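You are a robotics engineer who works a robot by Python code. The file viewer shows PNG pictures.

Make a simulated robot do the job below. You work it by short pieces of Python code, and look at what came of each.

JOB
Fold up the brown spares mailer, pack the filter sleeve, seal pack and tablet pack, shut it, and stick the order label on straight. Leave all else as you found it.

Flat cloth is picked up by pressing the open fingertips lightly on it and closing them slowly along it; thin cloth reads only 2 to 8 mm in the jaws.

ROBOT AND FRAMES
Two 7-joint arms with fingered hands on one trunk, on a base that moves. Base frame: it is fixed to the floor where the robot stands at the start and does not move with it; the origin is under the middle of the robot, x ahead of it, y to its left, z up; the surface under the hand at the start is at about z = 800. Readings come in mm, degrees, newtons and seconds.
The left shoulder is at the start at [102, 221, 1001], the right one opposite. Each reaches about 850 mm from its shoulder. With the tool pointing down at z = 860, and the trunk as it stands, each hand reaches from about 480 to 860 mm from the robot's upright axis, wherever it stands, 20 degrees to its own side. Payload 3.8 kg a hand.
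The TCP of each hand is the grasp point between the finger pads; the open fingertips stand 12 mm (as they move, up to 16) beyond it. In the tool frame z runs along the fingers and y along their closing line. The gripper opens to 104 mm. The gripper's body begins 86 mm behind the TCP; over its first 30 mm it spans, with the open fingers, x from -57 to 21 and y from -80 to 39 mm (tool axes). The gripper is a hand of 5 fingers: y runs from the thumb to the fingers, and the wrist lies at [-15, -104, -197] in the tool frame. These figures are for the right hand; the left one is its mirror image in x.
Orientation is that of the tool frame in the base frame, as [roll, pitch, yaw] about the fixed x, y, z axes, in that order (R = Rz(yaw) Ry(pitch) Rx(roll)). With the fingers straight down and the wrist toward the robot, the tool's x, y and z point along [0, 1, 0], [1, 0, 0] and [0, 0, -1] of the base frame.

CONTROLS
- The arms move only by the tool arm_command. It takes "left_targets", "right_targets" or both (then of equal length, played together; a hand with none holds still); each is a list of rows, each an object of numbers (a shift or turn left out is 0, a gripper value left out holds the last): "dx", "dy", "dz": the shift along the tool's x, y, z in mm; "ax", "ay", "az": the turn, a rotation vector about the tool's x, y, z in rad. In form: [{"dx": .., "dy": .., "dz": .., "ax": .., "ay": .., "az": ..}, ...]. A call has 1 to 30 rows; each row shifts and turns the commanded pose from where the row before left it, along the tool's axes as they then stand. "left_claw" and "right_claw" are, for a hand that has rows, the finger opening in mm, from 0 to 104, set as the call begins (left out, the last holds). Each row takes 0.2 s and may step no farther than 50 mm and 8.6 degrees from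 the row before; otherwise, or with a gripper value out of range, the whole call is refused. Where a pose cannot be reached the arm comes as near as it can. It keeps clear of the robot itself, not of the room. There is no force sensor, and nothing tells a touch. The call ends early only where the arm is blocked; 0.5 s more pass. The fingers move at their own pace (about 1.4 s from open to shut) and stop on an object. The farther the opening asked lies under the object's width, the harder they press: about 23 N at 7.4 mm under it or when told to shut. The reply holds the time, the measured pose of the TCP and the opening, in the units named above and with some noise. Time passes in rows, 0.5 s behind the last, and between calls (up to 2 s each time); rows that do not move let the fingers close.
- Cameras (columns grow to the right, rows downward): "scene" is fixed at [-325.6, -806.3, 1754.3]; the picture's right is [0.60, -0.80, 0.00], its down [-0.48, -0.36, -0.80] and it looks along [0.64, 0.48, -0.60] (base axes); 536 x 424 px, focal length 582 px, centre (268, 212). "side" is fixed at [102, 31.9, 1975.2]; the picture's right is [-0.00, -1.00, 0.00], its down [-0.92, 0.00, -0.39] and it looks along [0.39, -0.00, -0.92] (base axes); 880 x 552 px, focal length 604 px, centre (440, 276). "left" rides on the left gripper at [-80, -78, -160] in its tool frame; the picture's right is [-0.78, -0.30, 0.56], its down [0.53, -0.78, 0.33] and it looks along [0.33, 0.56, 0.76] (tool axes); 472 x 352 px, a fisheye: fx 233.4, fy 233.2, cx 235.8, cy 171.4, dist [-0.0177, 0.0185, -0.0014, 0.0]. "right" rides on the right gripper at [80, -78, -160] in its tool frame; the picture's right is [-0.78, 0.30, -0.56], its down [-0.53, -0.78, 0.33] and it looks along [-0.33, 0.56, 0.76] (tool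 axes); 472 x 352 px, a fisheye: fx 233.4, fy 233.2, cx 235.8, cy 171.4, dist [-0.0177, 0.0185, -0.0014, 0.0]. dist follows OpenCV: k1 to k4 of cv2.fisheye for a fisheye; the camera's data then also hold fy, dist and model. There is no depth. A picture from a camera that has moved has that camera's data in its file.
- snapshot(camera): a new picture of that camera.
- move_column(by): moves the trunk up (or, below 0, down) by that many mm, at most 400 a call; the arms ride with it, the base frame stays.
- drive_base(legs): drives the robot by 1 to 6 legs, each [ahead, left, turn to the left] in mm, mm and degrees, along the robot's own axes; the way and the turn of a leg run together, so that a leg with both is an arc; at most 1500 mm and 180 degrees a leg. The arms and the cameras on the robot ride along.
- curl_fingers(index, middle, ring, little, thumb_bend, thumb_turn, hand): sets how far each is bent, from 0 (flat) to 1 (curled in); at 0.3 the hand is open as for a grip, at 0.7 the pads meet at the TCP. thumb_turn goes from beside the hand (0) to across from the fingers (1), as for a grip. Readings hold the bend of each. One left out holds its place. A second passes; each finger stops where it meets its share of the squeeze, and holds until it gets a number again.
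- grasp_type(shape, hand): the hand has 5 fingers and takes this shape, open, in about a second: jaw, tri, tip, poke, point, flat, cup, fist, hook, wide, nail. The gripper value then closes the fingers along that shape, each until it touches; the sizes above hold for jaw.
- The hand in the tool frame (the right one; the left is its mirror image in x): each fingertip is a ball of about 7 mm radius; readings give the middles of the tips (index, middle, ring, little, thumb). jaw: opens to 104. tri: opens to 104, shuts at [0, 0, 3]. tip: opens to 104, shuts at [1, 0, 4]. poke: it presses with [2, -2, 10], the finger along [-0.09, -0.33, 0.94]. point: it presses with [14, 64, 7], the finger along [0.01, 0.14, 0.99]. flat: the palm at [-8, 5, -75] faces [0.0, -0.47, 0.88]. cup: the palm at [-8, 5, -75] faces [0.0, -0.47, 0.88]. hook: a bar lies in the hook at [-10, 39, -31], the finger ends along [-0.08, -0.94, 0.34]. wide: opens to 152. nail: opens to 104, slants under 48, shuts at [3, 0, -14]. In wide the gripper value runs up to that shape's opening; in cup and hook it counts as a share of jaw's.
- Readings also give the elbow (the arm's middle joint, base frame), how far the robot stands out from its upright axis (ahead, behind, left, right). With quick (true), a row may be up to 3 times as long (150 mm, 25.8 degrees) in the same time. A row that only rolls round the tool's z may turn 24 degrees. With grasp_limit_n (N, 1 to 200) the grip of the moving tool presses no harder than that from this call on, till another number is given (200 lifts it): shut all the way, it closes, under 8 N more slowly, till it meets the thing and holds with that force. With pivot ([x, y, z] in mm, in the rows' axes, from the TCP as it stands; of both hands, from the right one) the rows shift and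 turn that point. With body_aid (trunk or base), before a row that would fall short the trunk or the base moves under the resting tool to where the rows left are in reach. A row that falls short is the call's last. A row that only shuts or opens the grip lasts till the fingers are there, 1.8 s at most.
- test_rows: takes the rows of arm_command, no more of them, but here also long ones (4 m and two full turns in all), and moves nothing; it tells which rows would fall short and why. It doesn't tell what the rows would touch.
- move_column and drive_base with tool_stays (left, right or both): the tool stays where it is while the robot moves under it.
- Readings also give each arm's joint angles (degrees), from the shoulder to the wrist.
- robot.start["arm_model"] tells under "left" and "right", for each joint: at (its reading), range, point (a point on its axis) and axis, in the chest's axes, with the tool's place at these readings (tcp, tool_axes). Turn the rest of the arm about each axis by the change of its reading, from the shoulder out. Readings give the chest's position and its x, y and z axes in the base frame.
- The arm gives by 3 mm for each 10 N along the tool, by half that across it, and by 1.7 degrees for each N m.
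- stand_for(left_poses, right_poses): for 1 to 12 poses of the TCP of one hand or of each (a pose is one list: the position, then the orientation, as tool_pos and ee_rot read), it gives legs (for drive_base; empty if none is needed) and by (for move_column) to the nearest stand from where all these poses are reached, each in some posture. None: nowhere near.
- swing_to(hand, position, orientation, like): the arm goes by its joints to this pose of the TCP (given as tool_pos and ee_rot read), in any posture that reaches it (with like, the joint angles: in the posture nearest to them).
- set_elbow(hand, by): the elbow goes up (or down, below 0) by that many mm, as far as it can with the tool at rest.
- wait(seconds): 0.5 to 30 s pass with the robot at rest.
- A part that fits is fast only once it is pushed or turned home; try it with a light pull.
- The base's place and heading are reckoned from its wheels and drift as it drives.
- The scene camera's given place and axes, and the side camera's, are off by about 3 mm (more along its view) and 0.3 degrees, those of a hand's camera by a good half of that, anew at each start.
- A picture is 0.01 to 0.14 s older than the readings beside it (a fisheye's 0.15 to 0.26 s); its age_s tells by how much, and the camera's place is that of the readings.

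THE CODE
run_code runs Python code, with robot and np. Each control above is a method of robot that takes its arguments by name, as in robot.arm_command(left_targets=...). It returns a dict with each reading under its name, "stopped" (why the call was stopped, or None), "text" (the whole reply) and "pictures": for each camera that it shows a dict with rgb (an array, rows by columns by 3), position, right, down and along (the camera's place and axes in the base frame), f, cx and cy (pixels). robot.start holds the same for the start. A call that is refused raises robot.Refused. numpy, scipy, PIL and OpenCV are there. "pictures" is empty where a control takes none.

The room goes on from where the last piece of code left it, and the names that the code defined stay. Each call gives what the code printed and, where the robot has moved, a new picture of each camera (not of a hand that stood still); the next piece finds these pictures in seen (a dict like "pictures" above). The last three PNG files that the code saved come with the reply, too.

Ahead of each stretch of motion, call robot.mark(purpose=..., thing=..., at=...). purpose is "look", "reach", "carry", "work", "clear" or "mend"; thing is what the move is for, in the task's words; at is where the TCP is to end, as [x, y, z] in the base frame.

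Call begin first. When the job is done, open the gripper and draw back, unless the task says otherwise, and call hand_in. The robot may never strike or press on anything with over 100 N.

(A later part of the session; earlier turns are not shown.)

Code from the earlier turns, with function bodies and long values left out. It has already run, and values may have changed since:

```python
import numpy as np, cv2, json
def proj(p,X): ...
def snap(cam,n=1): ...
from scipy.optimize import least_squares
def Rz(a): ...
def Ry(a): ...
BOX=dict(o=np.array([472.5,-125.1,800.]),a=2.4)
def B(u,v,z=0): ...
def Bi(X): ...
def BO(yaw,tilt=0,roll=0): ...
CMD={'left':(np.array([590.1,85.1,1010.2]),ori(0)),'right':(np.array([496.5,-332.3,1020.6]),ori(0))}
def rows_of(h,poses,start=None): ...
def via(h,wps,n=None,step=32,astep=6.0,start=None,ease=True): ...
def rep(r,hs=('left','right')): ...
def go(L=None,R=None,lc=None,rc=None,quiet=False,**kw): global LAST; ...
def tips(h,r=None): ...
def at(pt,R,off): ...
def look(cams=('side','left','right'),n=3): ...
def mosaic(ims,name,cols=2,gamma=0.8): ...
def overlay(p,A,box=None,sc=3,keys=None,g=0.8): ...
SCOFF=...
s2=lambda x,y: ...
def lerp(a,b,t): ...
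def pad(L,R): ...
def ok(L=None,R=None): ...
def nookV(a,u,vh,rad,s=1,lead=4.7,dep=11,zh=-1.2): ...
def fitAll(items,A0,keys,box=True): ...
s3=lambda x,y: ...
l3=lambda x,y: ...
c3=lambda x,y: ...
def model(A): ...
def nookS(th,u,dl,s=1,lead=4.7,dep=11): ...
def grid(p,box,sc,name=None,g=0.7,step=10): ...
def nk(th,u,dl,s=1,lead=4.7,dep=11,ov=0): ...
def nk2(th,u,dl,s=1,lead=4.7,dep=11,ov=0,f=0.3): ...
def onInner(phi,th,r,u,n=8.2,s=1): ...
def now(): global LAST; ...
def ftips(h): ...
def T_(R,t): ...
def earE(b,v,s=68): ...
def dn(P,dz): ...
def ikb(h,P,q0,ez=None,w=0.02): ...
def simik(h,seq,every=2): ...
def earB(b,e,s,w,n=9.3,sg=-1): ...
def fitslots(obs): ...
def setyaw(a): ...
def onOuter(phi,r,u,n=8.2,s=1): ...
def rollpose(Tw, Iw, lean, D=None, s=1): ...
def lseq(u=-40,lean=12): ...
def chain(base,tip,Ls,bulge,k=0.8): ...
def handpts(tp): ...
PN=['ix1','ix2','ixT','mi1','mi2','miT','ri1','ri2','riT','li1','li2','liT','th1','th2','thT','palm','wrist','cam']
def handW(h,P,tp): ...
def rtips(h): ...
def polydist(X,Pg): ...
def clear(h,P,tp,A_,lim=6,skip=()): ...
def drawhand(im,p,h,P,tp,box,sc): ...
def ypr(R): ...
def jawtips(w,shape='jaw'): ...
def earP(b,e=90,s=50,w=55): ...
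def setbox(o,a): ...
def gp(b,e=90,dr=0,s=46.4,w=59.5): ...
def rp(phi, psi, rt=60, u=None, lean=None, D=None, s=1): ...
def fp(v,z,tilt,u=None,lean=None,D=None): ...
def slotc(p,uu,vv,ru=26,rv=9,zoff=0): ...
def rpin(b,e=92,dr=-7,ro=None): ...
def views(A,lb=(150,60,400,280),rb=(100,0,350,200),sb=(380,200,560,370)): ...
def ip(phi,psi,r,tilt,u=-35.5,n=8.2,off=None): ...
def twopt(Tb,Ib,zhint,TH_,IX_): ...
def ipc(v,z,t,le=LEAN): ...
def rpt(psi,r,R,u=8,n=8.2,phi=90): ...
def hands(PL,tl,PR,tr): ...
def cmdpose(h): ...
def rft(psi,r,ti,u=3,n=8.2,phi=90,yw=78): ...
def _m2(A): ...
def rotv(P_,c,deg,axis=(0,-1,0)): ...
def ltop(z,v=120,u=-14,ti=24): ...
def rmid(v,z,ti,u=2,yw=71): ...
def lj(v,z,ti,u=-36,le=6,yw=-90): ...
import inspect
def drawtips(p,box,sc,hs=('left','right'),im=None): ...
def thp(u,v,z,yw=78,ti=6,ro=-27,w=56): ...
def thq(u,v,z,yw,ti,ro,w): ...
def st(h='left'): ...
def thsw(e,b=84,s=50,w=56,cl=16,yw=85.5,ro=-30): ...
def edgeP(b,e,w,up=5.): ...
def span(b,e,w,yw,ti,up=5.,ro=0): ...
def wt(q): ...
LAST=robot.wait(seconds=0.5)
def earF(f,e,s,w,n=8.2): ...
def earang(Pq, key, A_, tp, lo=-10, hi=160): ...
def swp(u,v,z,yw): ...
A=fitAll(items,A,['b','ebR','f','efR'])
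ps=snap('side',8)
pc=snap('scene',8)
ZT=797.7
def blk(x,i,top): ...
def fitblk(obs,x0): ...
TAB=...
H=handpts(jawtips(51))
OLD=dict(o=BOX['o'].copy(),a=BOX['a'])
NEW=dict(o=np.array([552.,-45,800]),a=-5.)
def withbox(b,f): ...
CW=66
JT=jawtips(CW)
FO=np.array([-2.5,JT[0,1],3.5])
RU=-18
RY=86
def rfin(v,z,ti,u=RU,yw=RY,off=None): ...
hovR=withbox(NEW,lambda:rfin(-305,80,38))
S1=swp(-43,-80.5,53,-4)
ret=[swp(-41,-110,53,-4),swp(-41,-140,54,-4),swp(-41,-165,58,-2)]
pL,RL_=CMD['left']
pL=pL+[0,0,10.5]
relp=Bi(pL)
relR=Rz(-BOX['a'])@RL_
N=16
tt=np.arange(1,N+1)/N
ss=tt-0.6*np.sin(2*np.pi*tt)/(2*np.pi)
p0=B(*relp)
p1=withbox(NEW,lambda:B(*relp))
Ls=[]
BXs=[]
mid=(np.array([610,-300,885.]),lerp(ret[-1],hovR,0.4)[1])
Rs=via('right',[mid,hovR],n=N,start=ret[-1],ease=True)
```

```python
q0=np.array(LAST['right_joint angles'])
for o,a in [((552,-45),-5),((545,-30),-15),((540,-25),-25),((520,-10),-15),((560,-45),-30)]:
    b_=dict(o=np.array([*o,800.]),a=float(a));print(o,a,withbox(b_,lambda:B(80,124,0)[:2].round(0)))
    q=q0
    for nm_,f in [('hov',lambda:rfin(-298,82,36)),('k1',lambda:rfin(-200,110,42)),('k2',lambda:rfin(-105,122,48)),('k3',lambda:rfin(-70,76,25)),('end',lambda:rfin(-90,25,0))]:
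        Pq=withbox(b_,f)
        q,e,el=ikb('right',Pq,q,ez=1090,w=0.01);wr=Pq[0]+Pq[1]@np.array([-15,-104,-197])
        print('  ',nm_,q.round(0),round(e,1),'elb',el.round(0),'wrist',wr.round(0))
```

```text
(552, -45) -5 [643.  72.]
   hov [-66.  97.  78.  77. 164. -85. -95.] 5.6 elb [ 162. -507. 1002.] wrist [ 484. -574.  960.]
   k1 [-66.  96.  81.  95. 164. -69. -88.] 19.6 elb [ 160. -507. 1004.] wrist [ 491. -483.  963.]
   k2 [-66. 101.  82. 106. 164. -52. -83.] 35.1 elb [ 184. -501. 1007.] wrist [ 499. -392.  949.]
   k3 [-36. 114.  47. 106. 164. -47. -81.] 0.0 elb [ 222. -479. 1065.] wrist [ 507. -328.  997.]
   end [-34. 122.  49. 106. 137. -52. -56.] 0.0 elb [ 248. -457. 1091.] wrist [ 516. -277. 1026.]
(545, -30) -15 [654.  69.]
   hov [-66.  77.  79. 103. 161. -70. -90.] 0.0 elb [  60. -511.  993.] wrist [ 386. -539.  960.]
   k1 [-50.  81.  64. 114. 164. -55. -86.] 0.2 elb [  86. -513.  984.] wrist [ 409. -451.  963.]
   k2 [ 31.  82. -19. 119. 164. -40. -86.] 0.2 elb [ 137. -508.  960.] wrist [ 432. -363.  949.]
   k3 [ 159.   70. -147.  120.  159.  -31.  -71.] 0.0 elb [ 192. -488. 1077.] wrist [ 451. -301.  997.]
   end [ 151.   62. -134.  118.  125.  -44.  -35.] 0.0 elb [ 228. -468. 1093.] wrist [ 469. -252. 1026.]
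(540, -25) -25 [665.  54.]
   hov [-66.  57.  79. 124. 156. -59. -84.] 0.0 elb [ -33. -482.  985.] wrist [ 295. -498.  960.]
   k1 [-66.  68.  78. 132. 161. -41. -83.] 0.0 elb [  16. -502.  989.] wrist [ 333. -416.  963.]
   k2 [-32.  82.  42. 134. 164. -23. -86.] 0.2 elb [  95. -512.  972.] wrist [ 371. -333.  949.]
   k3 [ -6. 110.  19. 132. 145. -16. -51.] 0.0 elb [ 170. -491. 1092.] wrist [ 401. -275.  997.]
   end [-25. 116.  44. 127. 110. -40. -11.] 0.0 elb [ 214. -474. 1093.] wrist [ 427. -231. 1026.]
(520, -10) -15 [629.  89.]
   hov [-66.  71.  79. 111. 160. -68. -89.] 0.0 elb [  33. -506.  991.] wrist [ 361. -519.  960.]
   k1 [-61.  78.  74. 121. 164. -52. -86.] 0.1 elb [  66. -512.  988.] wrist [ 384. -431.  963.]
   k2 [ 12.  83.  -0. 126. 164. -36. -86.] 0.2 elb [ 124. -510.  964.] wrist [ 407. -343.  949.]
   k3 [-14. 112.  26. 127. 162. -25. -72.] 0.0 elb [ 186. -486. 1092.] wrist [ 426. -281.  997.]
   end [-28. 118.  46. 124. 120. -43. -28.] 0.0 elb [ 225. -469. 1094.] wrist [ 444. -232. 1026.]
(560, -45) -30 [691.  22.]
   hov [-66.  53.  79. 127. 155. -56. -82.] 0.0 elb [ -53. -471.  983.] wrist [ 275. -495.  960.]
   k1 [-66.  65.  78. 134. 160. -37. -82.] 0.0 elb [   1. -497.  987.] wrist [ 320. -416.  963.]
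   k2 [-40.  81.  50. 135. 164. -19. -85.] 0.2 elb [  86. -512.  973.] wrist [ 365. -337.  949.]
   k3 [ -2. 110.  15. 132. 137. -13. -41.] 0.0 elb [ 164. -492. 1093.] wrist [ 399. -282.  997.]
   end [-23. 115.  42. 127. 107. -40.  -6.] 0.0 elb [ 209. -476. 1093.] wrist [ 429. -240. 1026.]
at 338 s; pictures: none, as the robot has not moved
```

```python
def rfin(v,z,ti,u=-18,yw=86,ro=0,off=None): return at(B(u,v,z),BO(yw,ti,ro),FO if off is None else off)
cp0=list(LAST['chest position'])
for dz in (0,100):
  LAST['chest position']=[cp0[0],cp0[1],cp0[2]+dz]
  for (o,a),yw,ro in [(((552,-40),-12),86,0),(((552,-40),-12),80,-12),(((552,-40),-12),80,12),(((552,-40),-20),84,-8)]:
    b_=dict(o=np.array([*o,800.]),a=float(a));print(dz,o,a,yw,ro)
    q=q0
    for nm_,f in [('hov',lambda:rfin(-298,82,36,yw=yw,ro=ro)),('k1',lambda:rfin(-200,110,38,yw=yw,ro=ro)),('k2',lambda:rfin(-105,122,40,yw=yw,ro=ro)),('k3',lambda:rfin(-70,76,25,yw=yw,ro=ro))]:
        Pq=withbox(b_,f)
        q,e,el=ikb('right',Pq,q,ez=1090+dz,w=0.03);wr=Pq[0]+Pq[1]@np.array([-15,-104,-197])
        print('  ',nm_,q.round(0),round(e,1),'elb',el.round(0),'wrist',wr.round(0))
LAST['chest position']=cp0
```

```text
0 (552, -40) -12 86 0
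   hov [-61.  84.  74.  94. 162. -75. -92.] 0.1 elb [  95. -514.  994.] wrist [ 420. -556.  960.]
   k1 [-66.  87.  81. 106. 163. -60. -85.] 0.0 elb [ 115. -513. 1000.] wrist [ 440. -463.  979.]
   k2 [-66.  96.  81. 113. 164. -45. -82.] 0.5 elb [ 159. -508. 1004.] wrist [ 459. -372.  983.]
   k3 [-33. 109.  45. 115. 156. -38. -71.] 0.0 elb [ 200. -490. 1058.] wrist [ 473. -315.  997.]
0 (552, -40) -12 80 -12
   hov [-66.  71.  79. 109. 161. -58. -96.] 0.1 elb [  31. -506.  991.] wrist [ 358. -533.  958.]
   k1 [-66.  76.  81. 122. 158. -42. -87.] 0.0 elb [  56. -511.  994.] wrist [ 377. -439.  978.]
   k2 [-66.  87.  81. 128. 154. -25. -79.] 0.0 elb [ 111. -514.  999.] wrist [ 396. -349.  982.]
   k3 [-10. 105.  24. 129. 134. -18. -54.] 0.1 elb [ 165. -499. 1067.] wrist [ 412. -293.  995.]
0 (552, -40) -12 80 12
   hov [-53.  87.  64.  89. 164. -80. -84.] 0.1 elb [ 113. -513.  994.] wrist [ 436. -561.  954.]
   k1 [-66.  90.  81. 103. 164. -64. -77.] 4.1 elb [ 129. -512. 1001.] wrist [ 456. -468.  974.]
   k2 [-66.  99.  81. 110. 164. -49. -73.] 6.7 elb [ 171. -505. 1005.] wrist [ 475. -377.  978.]
   k3 [-36. 111.  47. 110. 162. -43. -67.] 0.0 elb [ 212. -485. 1058.] wrist [ 490. -322.  991.]
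0 (552, -40) -20 84 -8
   hov [-66.  62.  79. 118. 158. -57. -91.] 0.1 elb [ -11. -492.  987.] wrist [ 317. -518.  959.]
   k1 [-66.  70.  81. 128. 156. -40. -82.] 0.0 elb [  29. -505.  992.] wrist [ 349. -428.  979.]
   k2 [-66.  85.  81. 132. 149. -23. -71.] 0.0 elb [ 100. -514.  998.] wrist [ 380. -341.  983.]
   k3 [ -7. 105.  21. 131. 129. -17. -44.] 0.1 elb [ 162. -499. 1069.] wrist [ 403. -286.  997.]
100 (552, -40) -12 86 0
   hov [ -14.   85.   13.   88.  164.  -72. -106.] 0.3 elb [ 113. -512. 1072.] wrist [ 420. -556.  960.]
   k1 [ 19.  86. -18. 102. 164. -58. -99.] 0.3 elb [ 127. -511. 1073.] wrist [ 440. -463.  979.]
   k2 [ 71.  80. -69. 109. 164. -44. -96.] 0.1 elb [ 167. -503. 1063.] wrist [ 459. -372.  983.]
   k3 [ 129.   69. -131.  111.  162.  -31.  -89.] 0.0 elb [ 222. -485. 1127.] wrist [ 473. -315.  997.]
100 (552, -40) -12 80 -12
   hov [ -56.   74.   54.  103.  164.  -55. -112.] 0.2 elb [  49. -508. 1071.] wrist [ 358. -533.  958.]
   k1 [ -52.   78.   51.  117.  164.  -38. -107.] 0.2 elb [  70. -511. 1073.] wrist [ 377. -439.  978.]
   k2 [   7.   84.   -9.  124.  164.  -22. -104.] 0.3 elb [ 121. -511. 1065.] wrist [ 396. -349.  982.]
   k3 [ 72.  80. -71. 125. 107. -20. -48.] 0.2 elb [ 167. -503. 1063.] wrist [ 412. -293.  995.]
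100 (552, -40) -12 80 12
   hov [ 21.  83. -19.  84. 161. -78. -95.] 0.4 elb [ 128. -509. 1058.] wrist [ 436. -561.  954.]
   k1 [ 48.  84. -46.  98. 164. -63. -91.] 0.1 elb [ 142. -508. 1067.] wrist [ 456. -468.  974.]
   k2 [ 74.  77. -72. 105. 164. -49. -88.] 0.1 elb [ 179. -499. 1058.] wrist [ 475. -377.  978.]
   k3 [ 123.   68. -126.  106.  164.  -38.  -81.] 0.0 elb [ 232. -481. 1119.] wrist [ 490. -322.  991.]
100 (552, -40) -20 84 -8
   hov [ -66.   67.   62.  112.  163.  -52. -110.] 0.1 elb [  11. -500. 1080.] wrist [ 317. -518.  959.]
   k1 [ -64.   74.   61.  123.  164.  -36. -105.] 0.2 elb [  46. -508. 1081.] wrist [ 349. -428.  979.]
   k2 [ -13.   85.   11.  128.  164.  -19. -102.] 0.4 elb [ 112. -512. 1069.] wrist [ 380. -341.  983.]
   k3 [-32. 108.  27. 127. 164.  -5. -91.] 0.1 elb [ 195. -494. 1148.] wrist [ 403. -286.  997.]
at 338 s; pictures: none, as the robot has not moved
```

```python
NEW=dict(o=np.array([552.,-38,800]),a=-15.)
def rfin(v,z,ti,u=-18,yw=83,ro=-8,off=None): return at(B(u,v,z),BO(yw,ti,ro),FO if off is None else off)
hovR=withbox(NEW,lambda:rfin(-302,82,36))
p1=withbox(NEW,lambda:B(*relp));Ls=[];BXs=[]
for s_ in ss:
    a_=OLD['a']+(NEW['a']-OLD['a'])*s_;p_=p0+(p1-p0)*s_+np.array([0,-10,0])*np.sin(np.pi*s_);Ls.append((p_,Rz(a_)@relR));BXs.append(dict(o=p_-Rz(a_)@relp,a=a_))
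mid=(np.array([590,-295,885.]),lerp(ret[-1],hovR,0.4)[1])
Rs=via('right',[mid,hovR],n=N,start=ret[-1],ease=True)
print([withbox(b_,lambda:(B(80,124,0)[:2].round(0).tolist(),clear('right',r_,JT,A,15)[:1])) for b_,r_ in zip(BXs,Rs)])
later=withbox(NEW,lambda:[rfin(-255,78,36),rfin(-200,110,38),rfin(-105,122,42),rfin(-70,76,25),rfin(-90,25,0,u=-25,yw=90,ro=-4)])
seq=[S1]+ret+Rs+later
print(robot.test_rows(right_targets=rows_of('right',seq))['text'][:420])
print(robot.test_rows(left_targets=rows_of('left',Ls))['text'][:320])
```

```text
[([593.0, 91.0], []), ([596.0, 89.0], []), ([600.0, 87.0], []), ([606.0, 84.0], []), ([613.0, 81.0], []), ([621.0, 77.0], []), ([629.0, 73.0], []), ([636.0, 69.0], []), ([643.0, 66.0], []), ([649.0, 64.0], []), ([653.0, 63.0], []), ([656.0, 62.0], []), ([658.0, 61.0], []), ([660.0, 61.0], []), ([661.0, 61.0], []), ([661.0, 61.0], [])]
every row is in reach
right fingertips at the last pose, as now bent (base frame): [[496.0, -118.0, 824.0], [513.0, -121.0, 826.0], [528.0, -125.0, 831.0], [543.0, -127.0, 844.0], [481.0, -195.0, 827.0]]
every row is in reach
left fingertips at the last pose, as now bent (base frame): [[534.0, 83.0, 851.0], [551.0, 78.0, 854.0], [566.0, 74.0, 859.0], [580.0, 70.0, 872.0], [546.0, 98.0, 854.0]]
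at 338 s; pictures: scene, side
```

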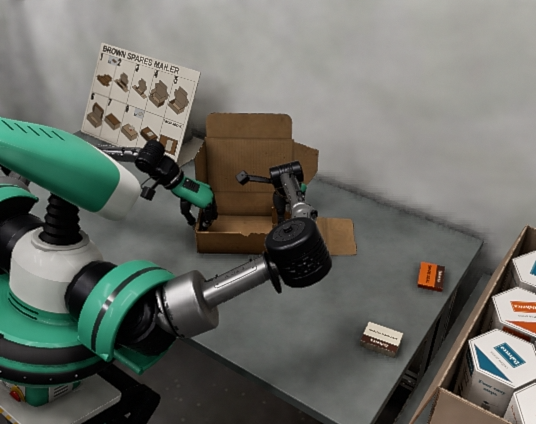

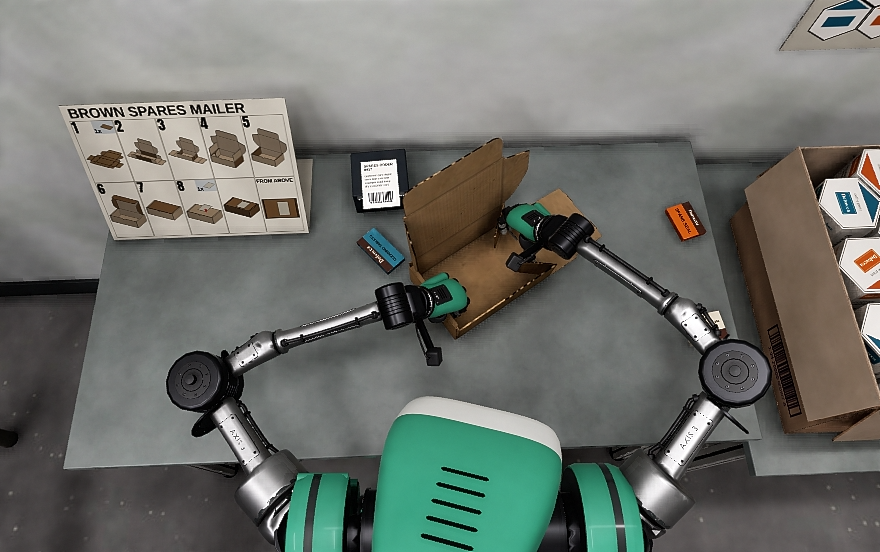

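```python
robot.mark(purpose='work',thing='right ears of the brown spares mailer',at=S1[0].round(0).tolist())
go(R=[lerp(CMD['right'],S1,0.6),S1]);print(tips('right')[[0,4]])
robot.mark(purpose='clear',thing='right ears of the brown spares mailer',at=ret[-1][0].round(0).tolist())
go(R=via('right',ret,n=6))
P=look(('side','right','left'),5)
mosaic([overlay(P['right'],A,(100,60,300,330),3.3,keys=['ebR','efR','slotR','f','b']),overlay(P['side'],A,(480,180,600,300),7),overlay(P['left'],A,(100,0,300,180),4.5,keys=['ebR','efR','slotR','f','b'])],'a.png',gamma=0.9)
```

```text
t 338.6 stopped: None
  right box [ -1.  -83.3  58.5] err [1.7 1.2 3.1] rot err [-0.3 -0.3  0.6] w 65.1 q [-40 138  58  96  99 -43  20] elb [ 310 -396 1112]
[[ 38.3 -79.7  53.9]
 [-41.  -82.1  55. ]]
t 340.2 stopped: None
  right box [   2.  -164.4   60.1] err [ 1.4  3.4 -0.3] rot err [-0.2 -0.4  0.7] w 64.2 q [-47 136  62  80 110 -46  -3] elb [ 315 -405 1084]
at 340 s; pictures: scene, right, side, a.png
```

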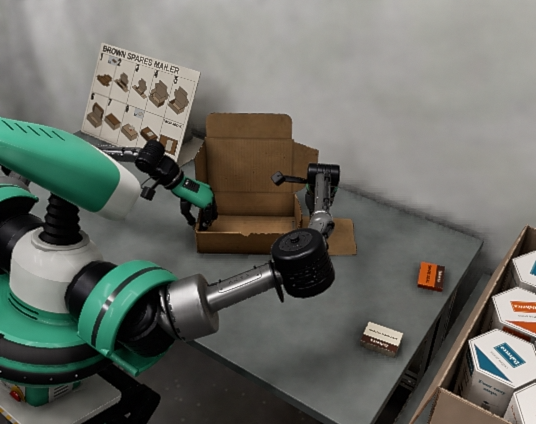

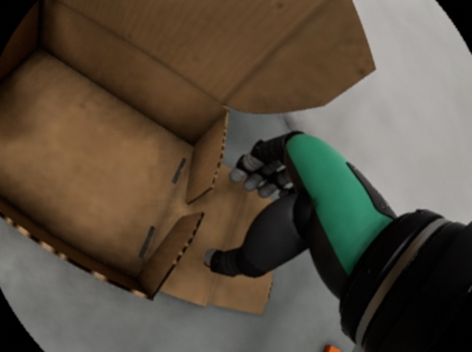

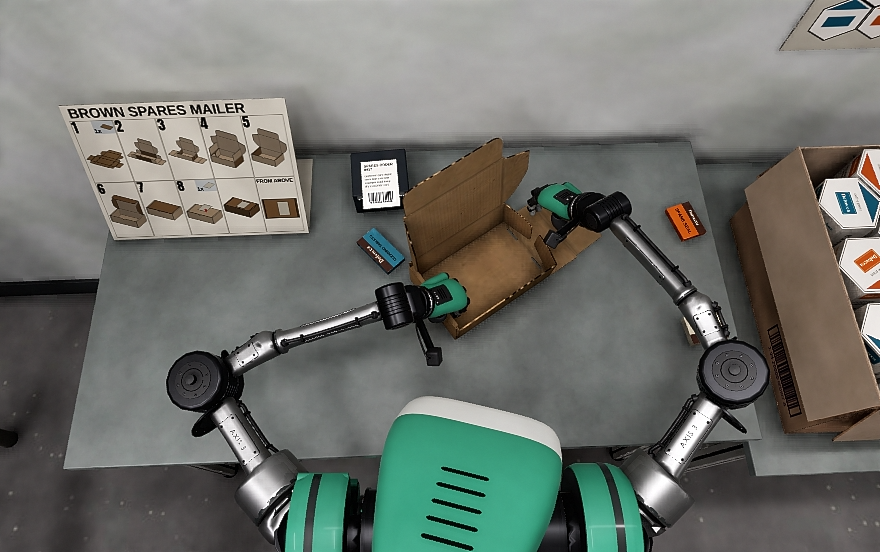

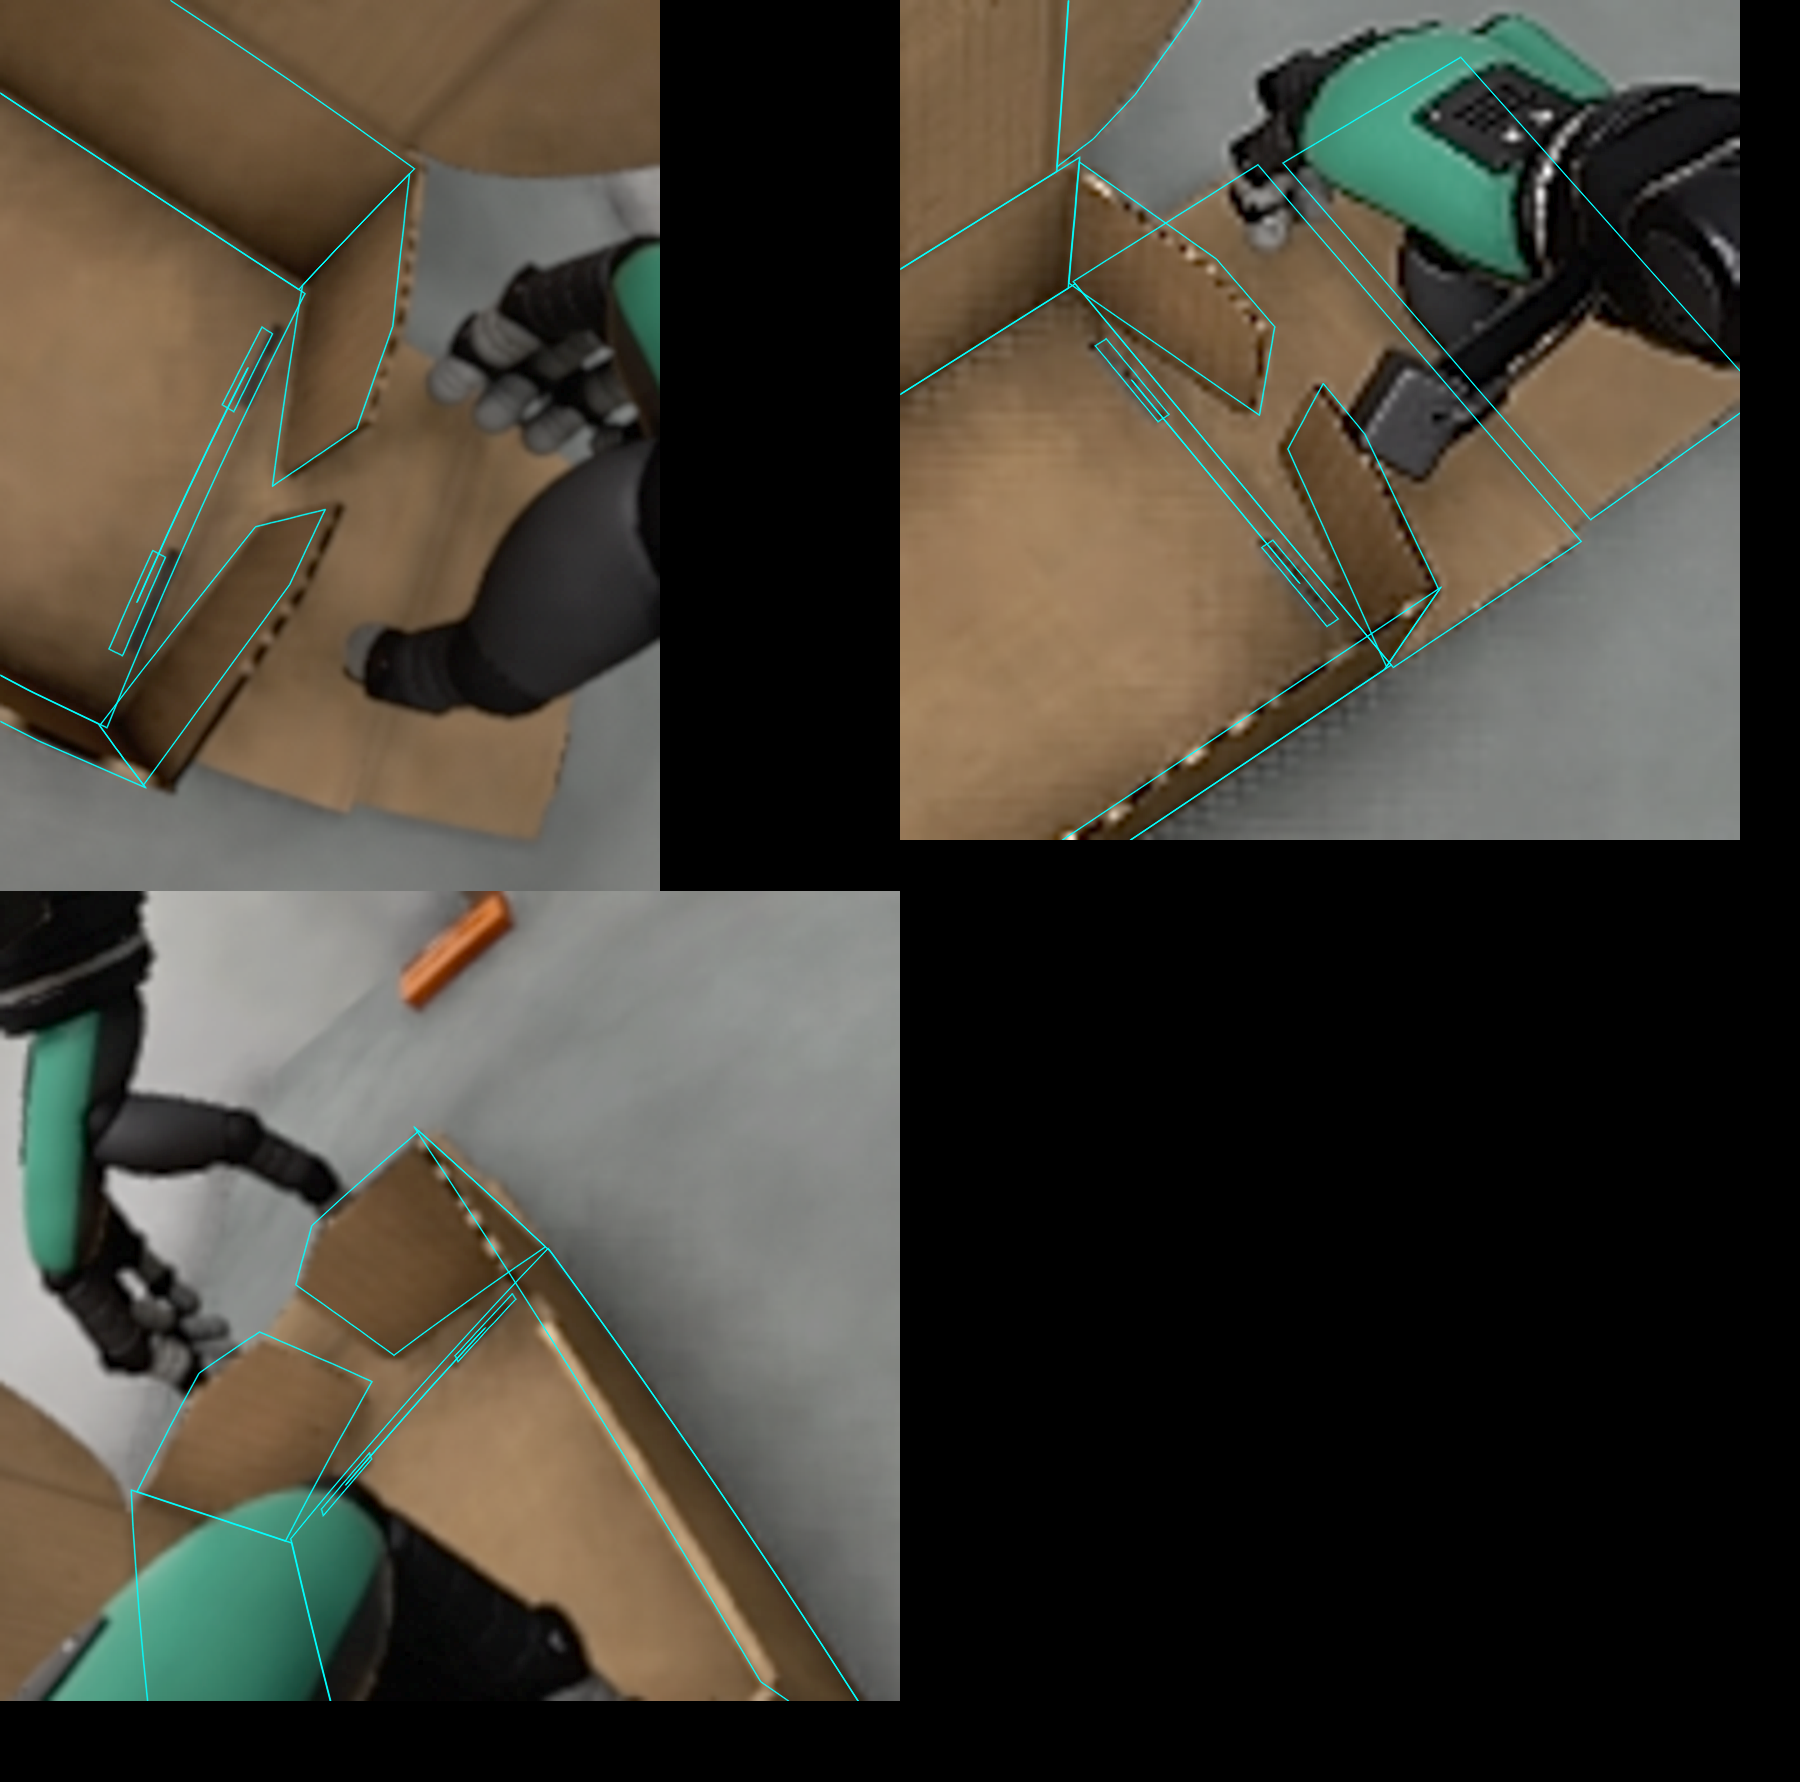

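```python
A.update(efR=77,ebR=77)
robot.mark(purpose='carry',thing='brown spares mailer',at=Ls[-1][0].round(0).tolist())
L0=(p0,Rz(OLD['a'])@relR)
Rs=via('right',[mid,hovR],n=N+2,ease=True)
go(L=[lerp(CMD['left'],L0,0.7),L0]+Ls,R=Rs,rc=66)
BOX.update(dict(o=NEW['o'].copy(),a=NEW['a']));rep(LAST);st()
P=look(('side','right','left','scene'),5)
mosaic([overlay(P['right'],A,(0,0,400,330),2.3),overlay(P['side'],A,(390,130,650,370),3.7),overlay(P['left'],A,(100,0,400,280),3,keys=['ebR','efR','slotR','f','b','sL'])],'a.png',gamma=0.9)
```

```text
t 344.7 stopped: None
  left box [ 39.1 147.6  57.3] err [-0.9  1.   0.8] rot err [0.2 1.  0.1] w 2.3 q [101  43 -71  90 115 -82 -64] elb [332 397 982]
  right box [-294.9 -161.7   62.5] err [ 2.5 -0.5  1.5] rot err [-0.3 -0.1  0.4] w 65.0 q [-39  67  61 109 148 -66 -84] elb [  30 -498  946]
t 344.7 stopped: None
  left box [-41.8 119.4  57.3] err [-0.9  1.   0.8] rot err [0.2 1.  0.1] w 2.3 q [101  43 -71  90 115 -82 -64] elb [332 397 982]
  right box [ -22.6 -335.4   62.5] err [ 2.5 -0.5  1.5] rot err [-0.3 -0.1  0.4] w 65.0 q [-39  67  61 109 148 -66 -84] elb [  30 -498  946]
left idx [-52.  113.9  52.7] mid [-30.9 112.3  55.2] ring [-14.6 112.3  61. ] th [-42.3 131.1  54.1] bend [0.69, 0.7, 0.71, 0.72, 0.67, 1.0]
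at 345 s; pictures: scene, right, left, side, a.png
```

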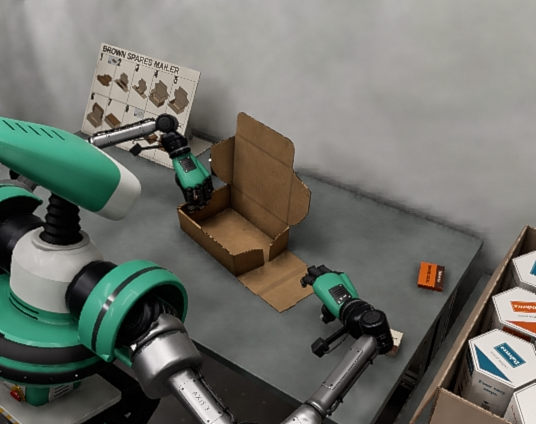

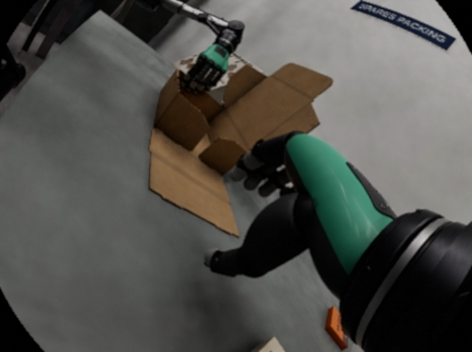

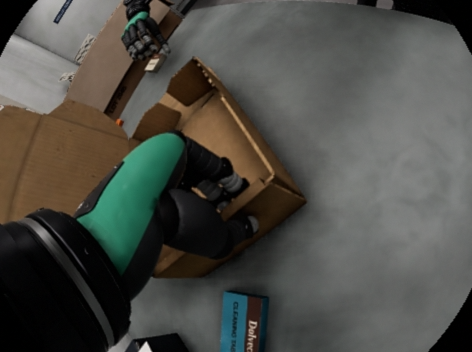

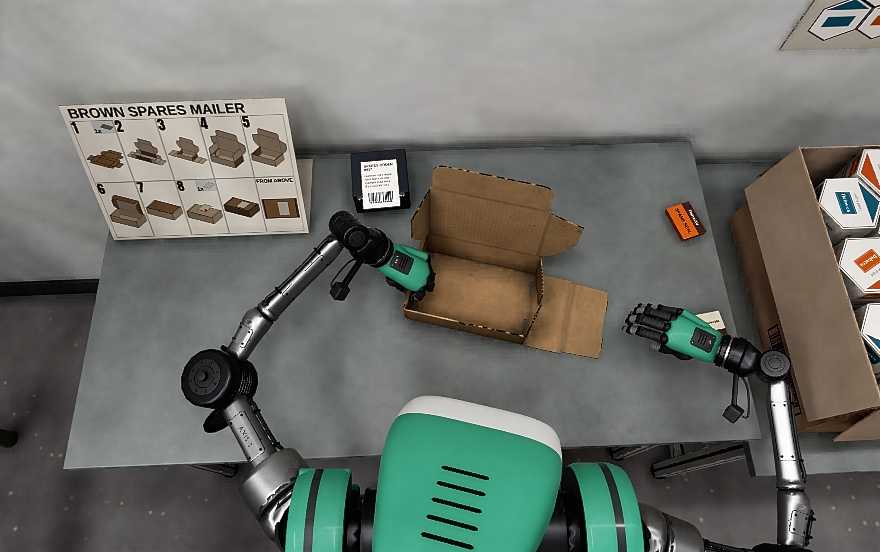

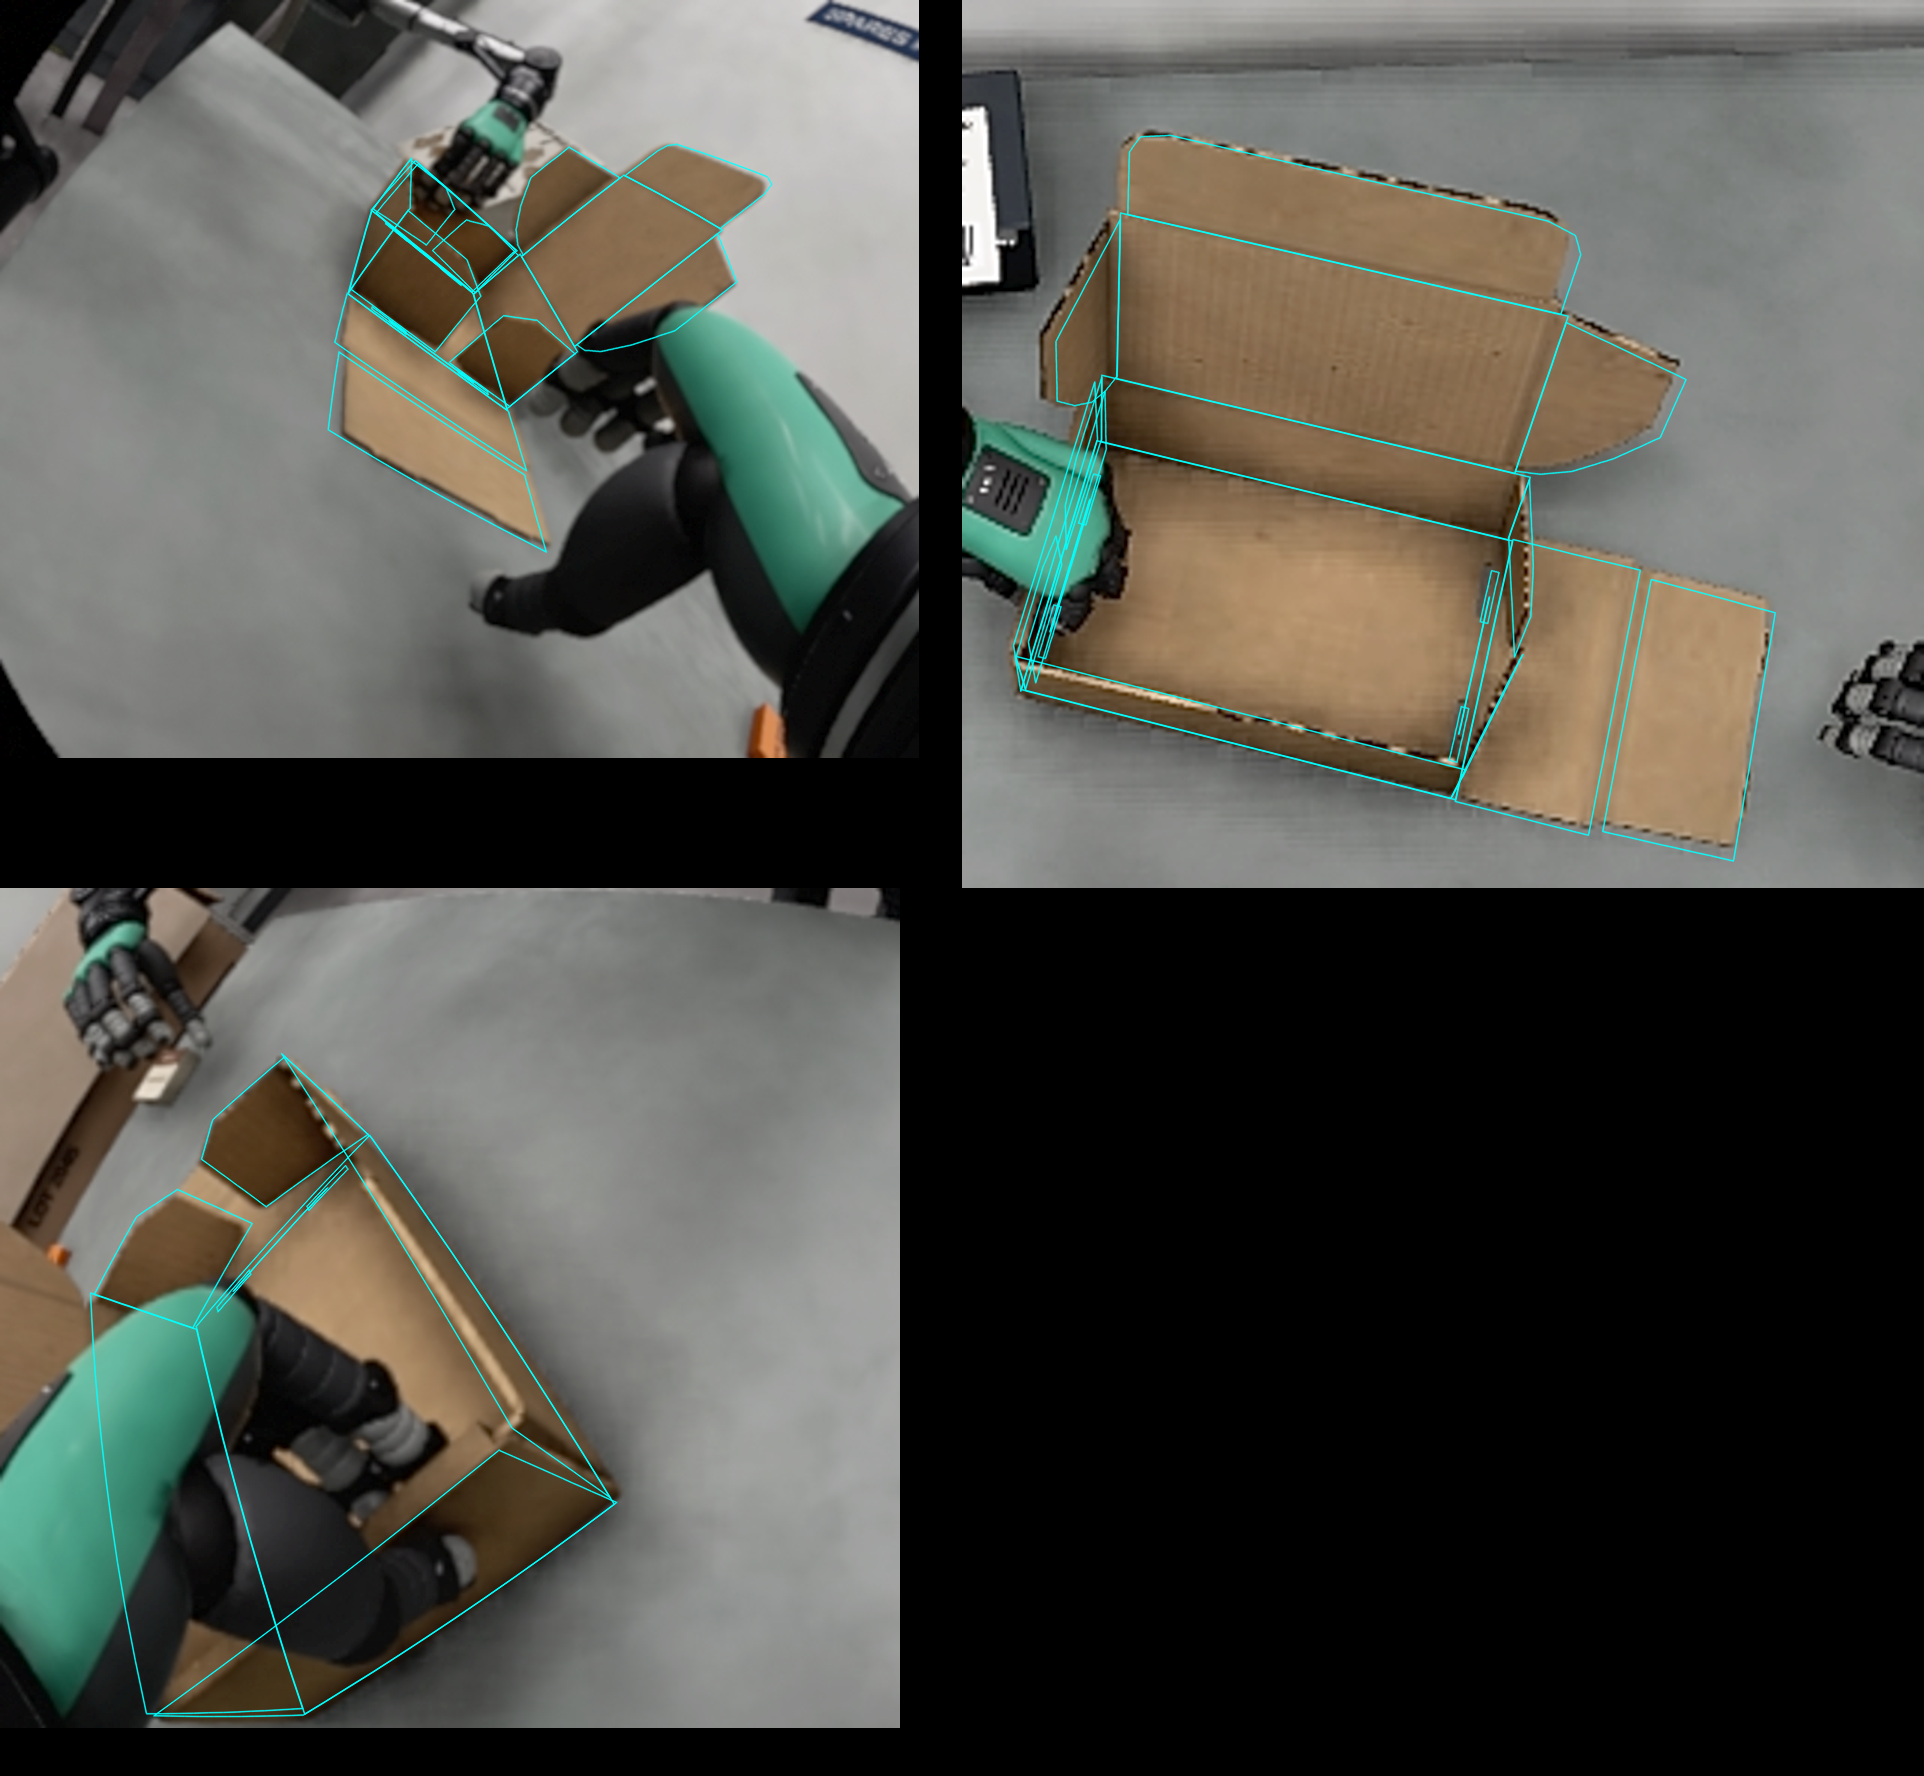

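```python
ps=P['side']
items=[((ps,598.2,358.6),'iR',1),((ps,607.6,291.8),'iR',2),((ps,406.3,318),'sL',0),((ps,523.3,344.7),'sR',0)]
A=fitAll(items,A,[])
def lf(z,v=2,u=None,yw=-4,ti=4): 
    u=-79-(z+1.15)*np.tan(np.radians(5)) if u is None else u
    return at(B(u,v,z),BO(yw,ti,0),(0,0,3))
up=lj(119,100,0,u=-44,yw=-88)
Ls=via('left',[up,at(B(-72,50,112),BO(-40,2,0)@Ry(2),(0,0,3)),lf(95),lf(50)],astep=7.6,step=30)
print(len(Ls),[clear('left',q,jawtips(30),A,5)[:1] for q in Ls],ok(L=Ls))
```

```text
{'o': array([553. , -35.5, 800. ]), 'a': np.float64(-13.447803513485358)} {'dL': 76, 'b': 85.2, 'l': -0.5, 'f': 85, 'efL': 90, 'efR': 77, 'ebL': 90, 'iL': 180, 'sL': 90, 'ebR': 77} res [ 0.4  0.2  0.4 -0.2 -1.2 -0.1  0.  -0. ]
17 [[], [], [], [], [], [], [], [], [], [], [], [], [], [], [], [], []] True
at 345 s; pictures: scene, side
```

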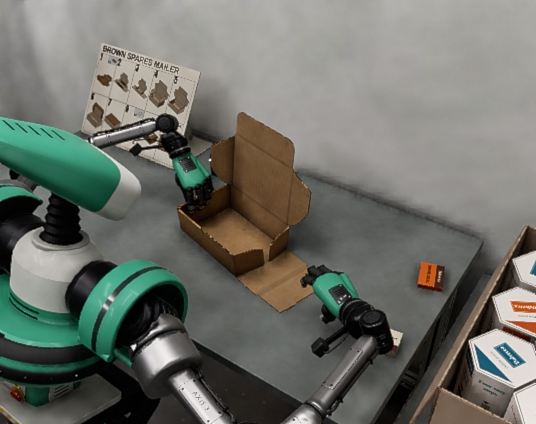

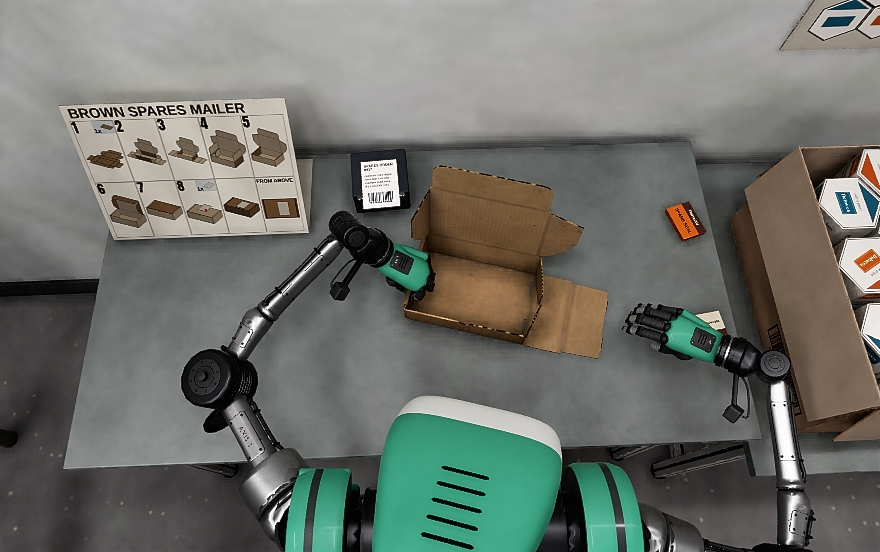

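```python
robot.mark(purpose='reach',thing='front wall of the brown spares mailer',at=Ls[-1][0].round(0).tolist())
go(L=Ls,lc=30);st()
P=look(('side','left','scene'),6)
mosaic([overlay(P['left'],A,(60,20,400,300),2.8),grid(P['left'],(60,20,400,300),2.8,g=0.6,step=20),overlay(P['side'],A,(390,130,650,370),3.7),grid(P['scene'],(165,170,295,285),7.5,g=0.6)],'a.png',gamma=1)
```

```text
t 349.8 stopped: None
  left box [-84.    3.   53.5] err [-0.1  1.   0.5] rot err [0.4 1.1 0.4] w 31.4 q [118  35 -89 128  61 -81  79] elb [ 355  364 1041]
left idx [-61.9  -4.5  49.9] mid [-61.   12.1  50.8] ring [-59.7  28.3  55.1] th [-107.4    4.1   49.4] bend [0.59, 0.59, 0.59, 0.59, 0.57, 1.0]
at 350 s; pictures: scene, left, side, a.png
```

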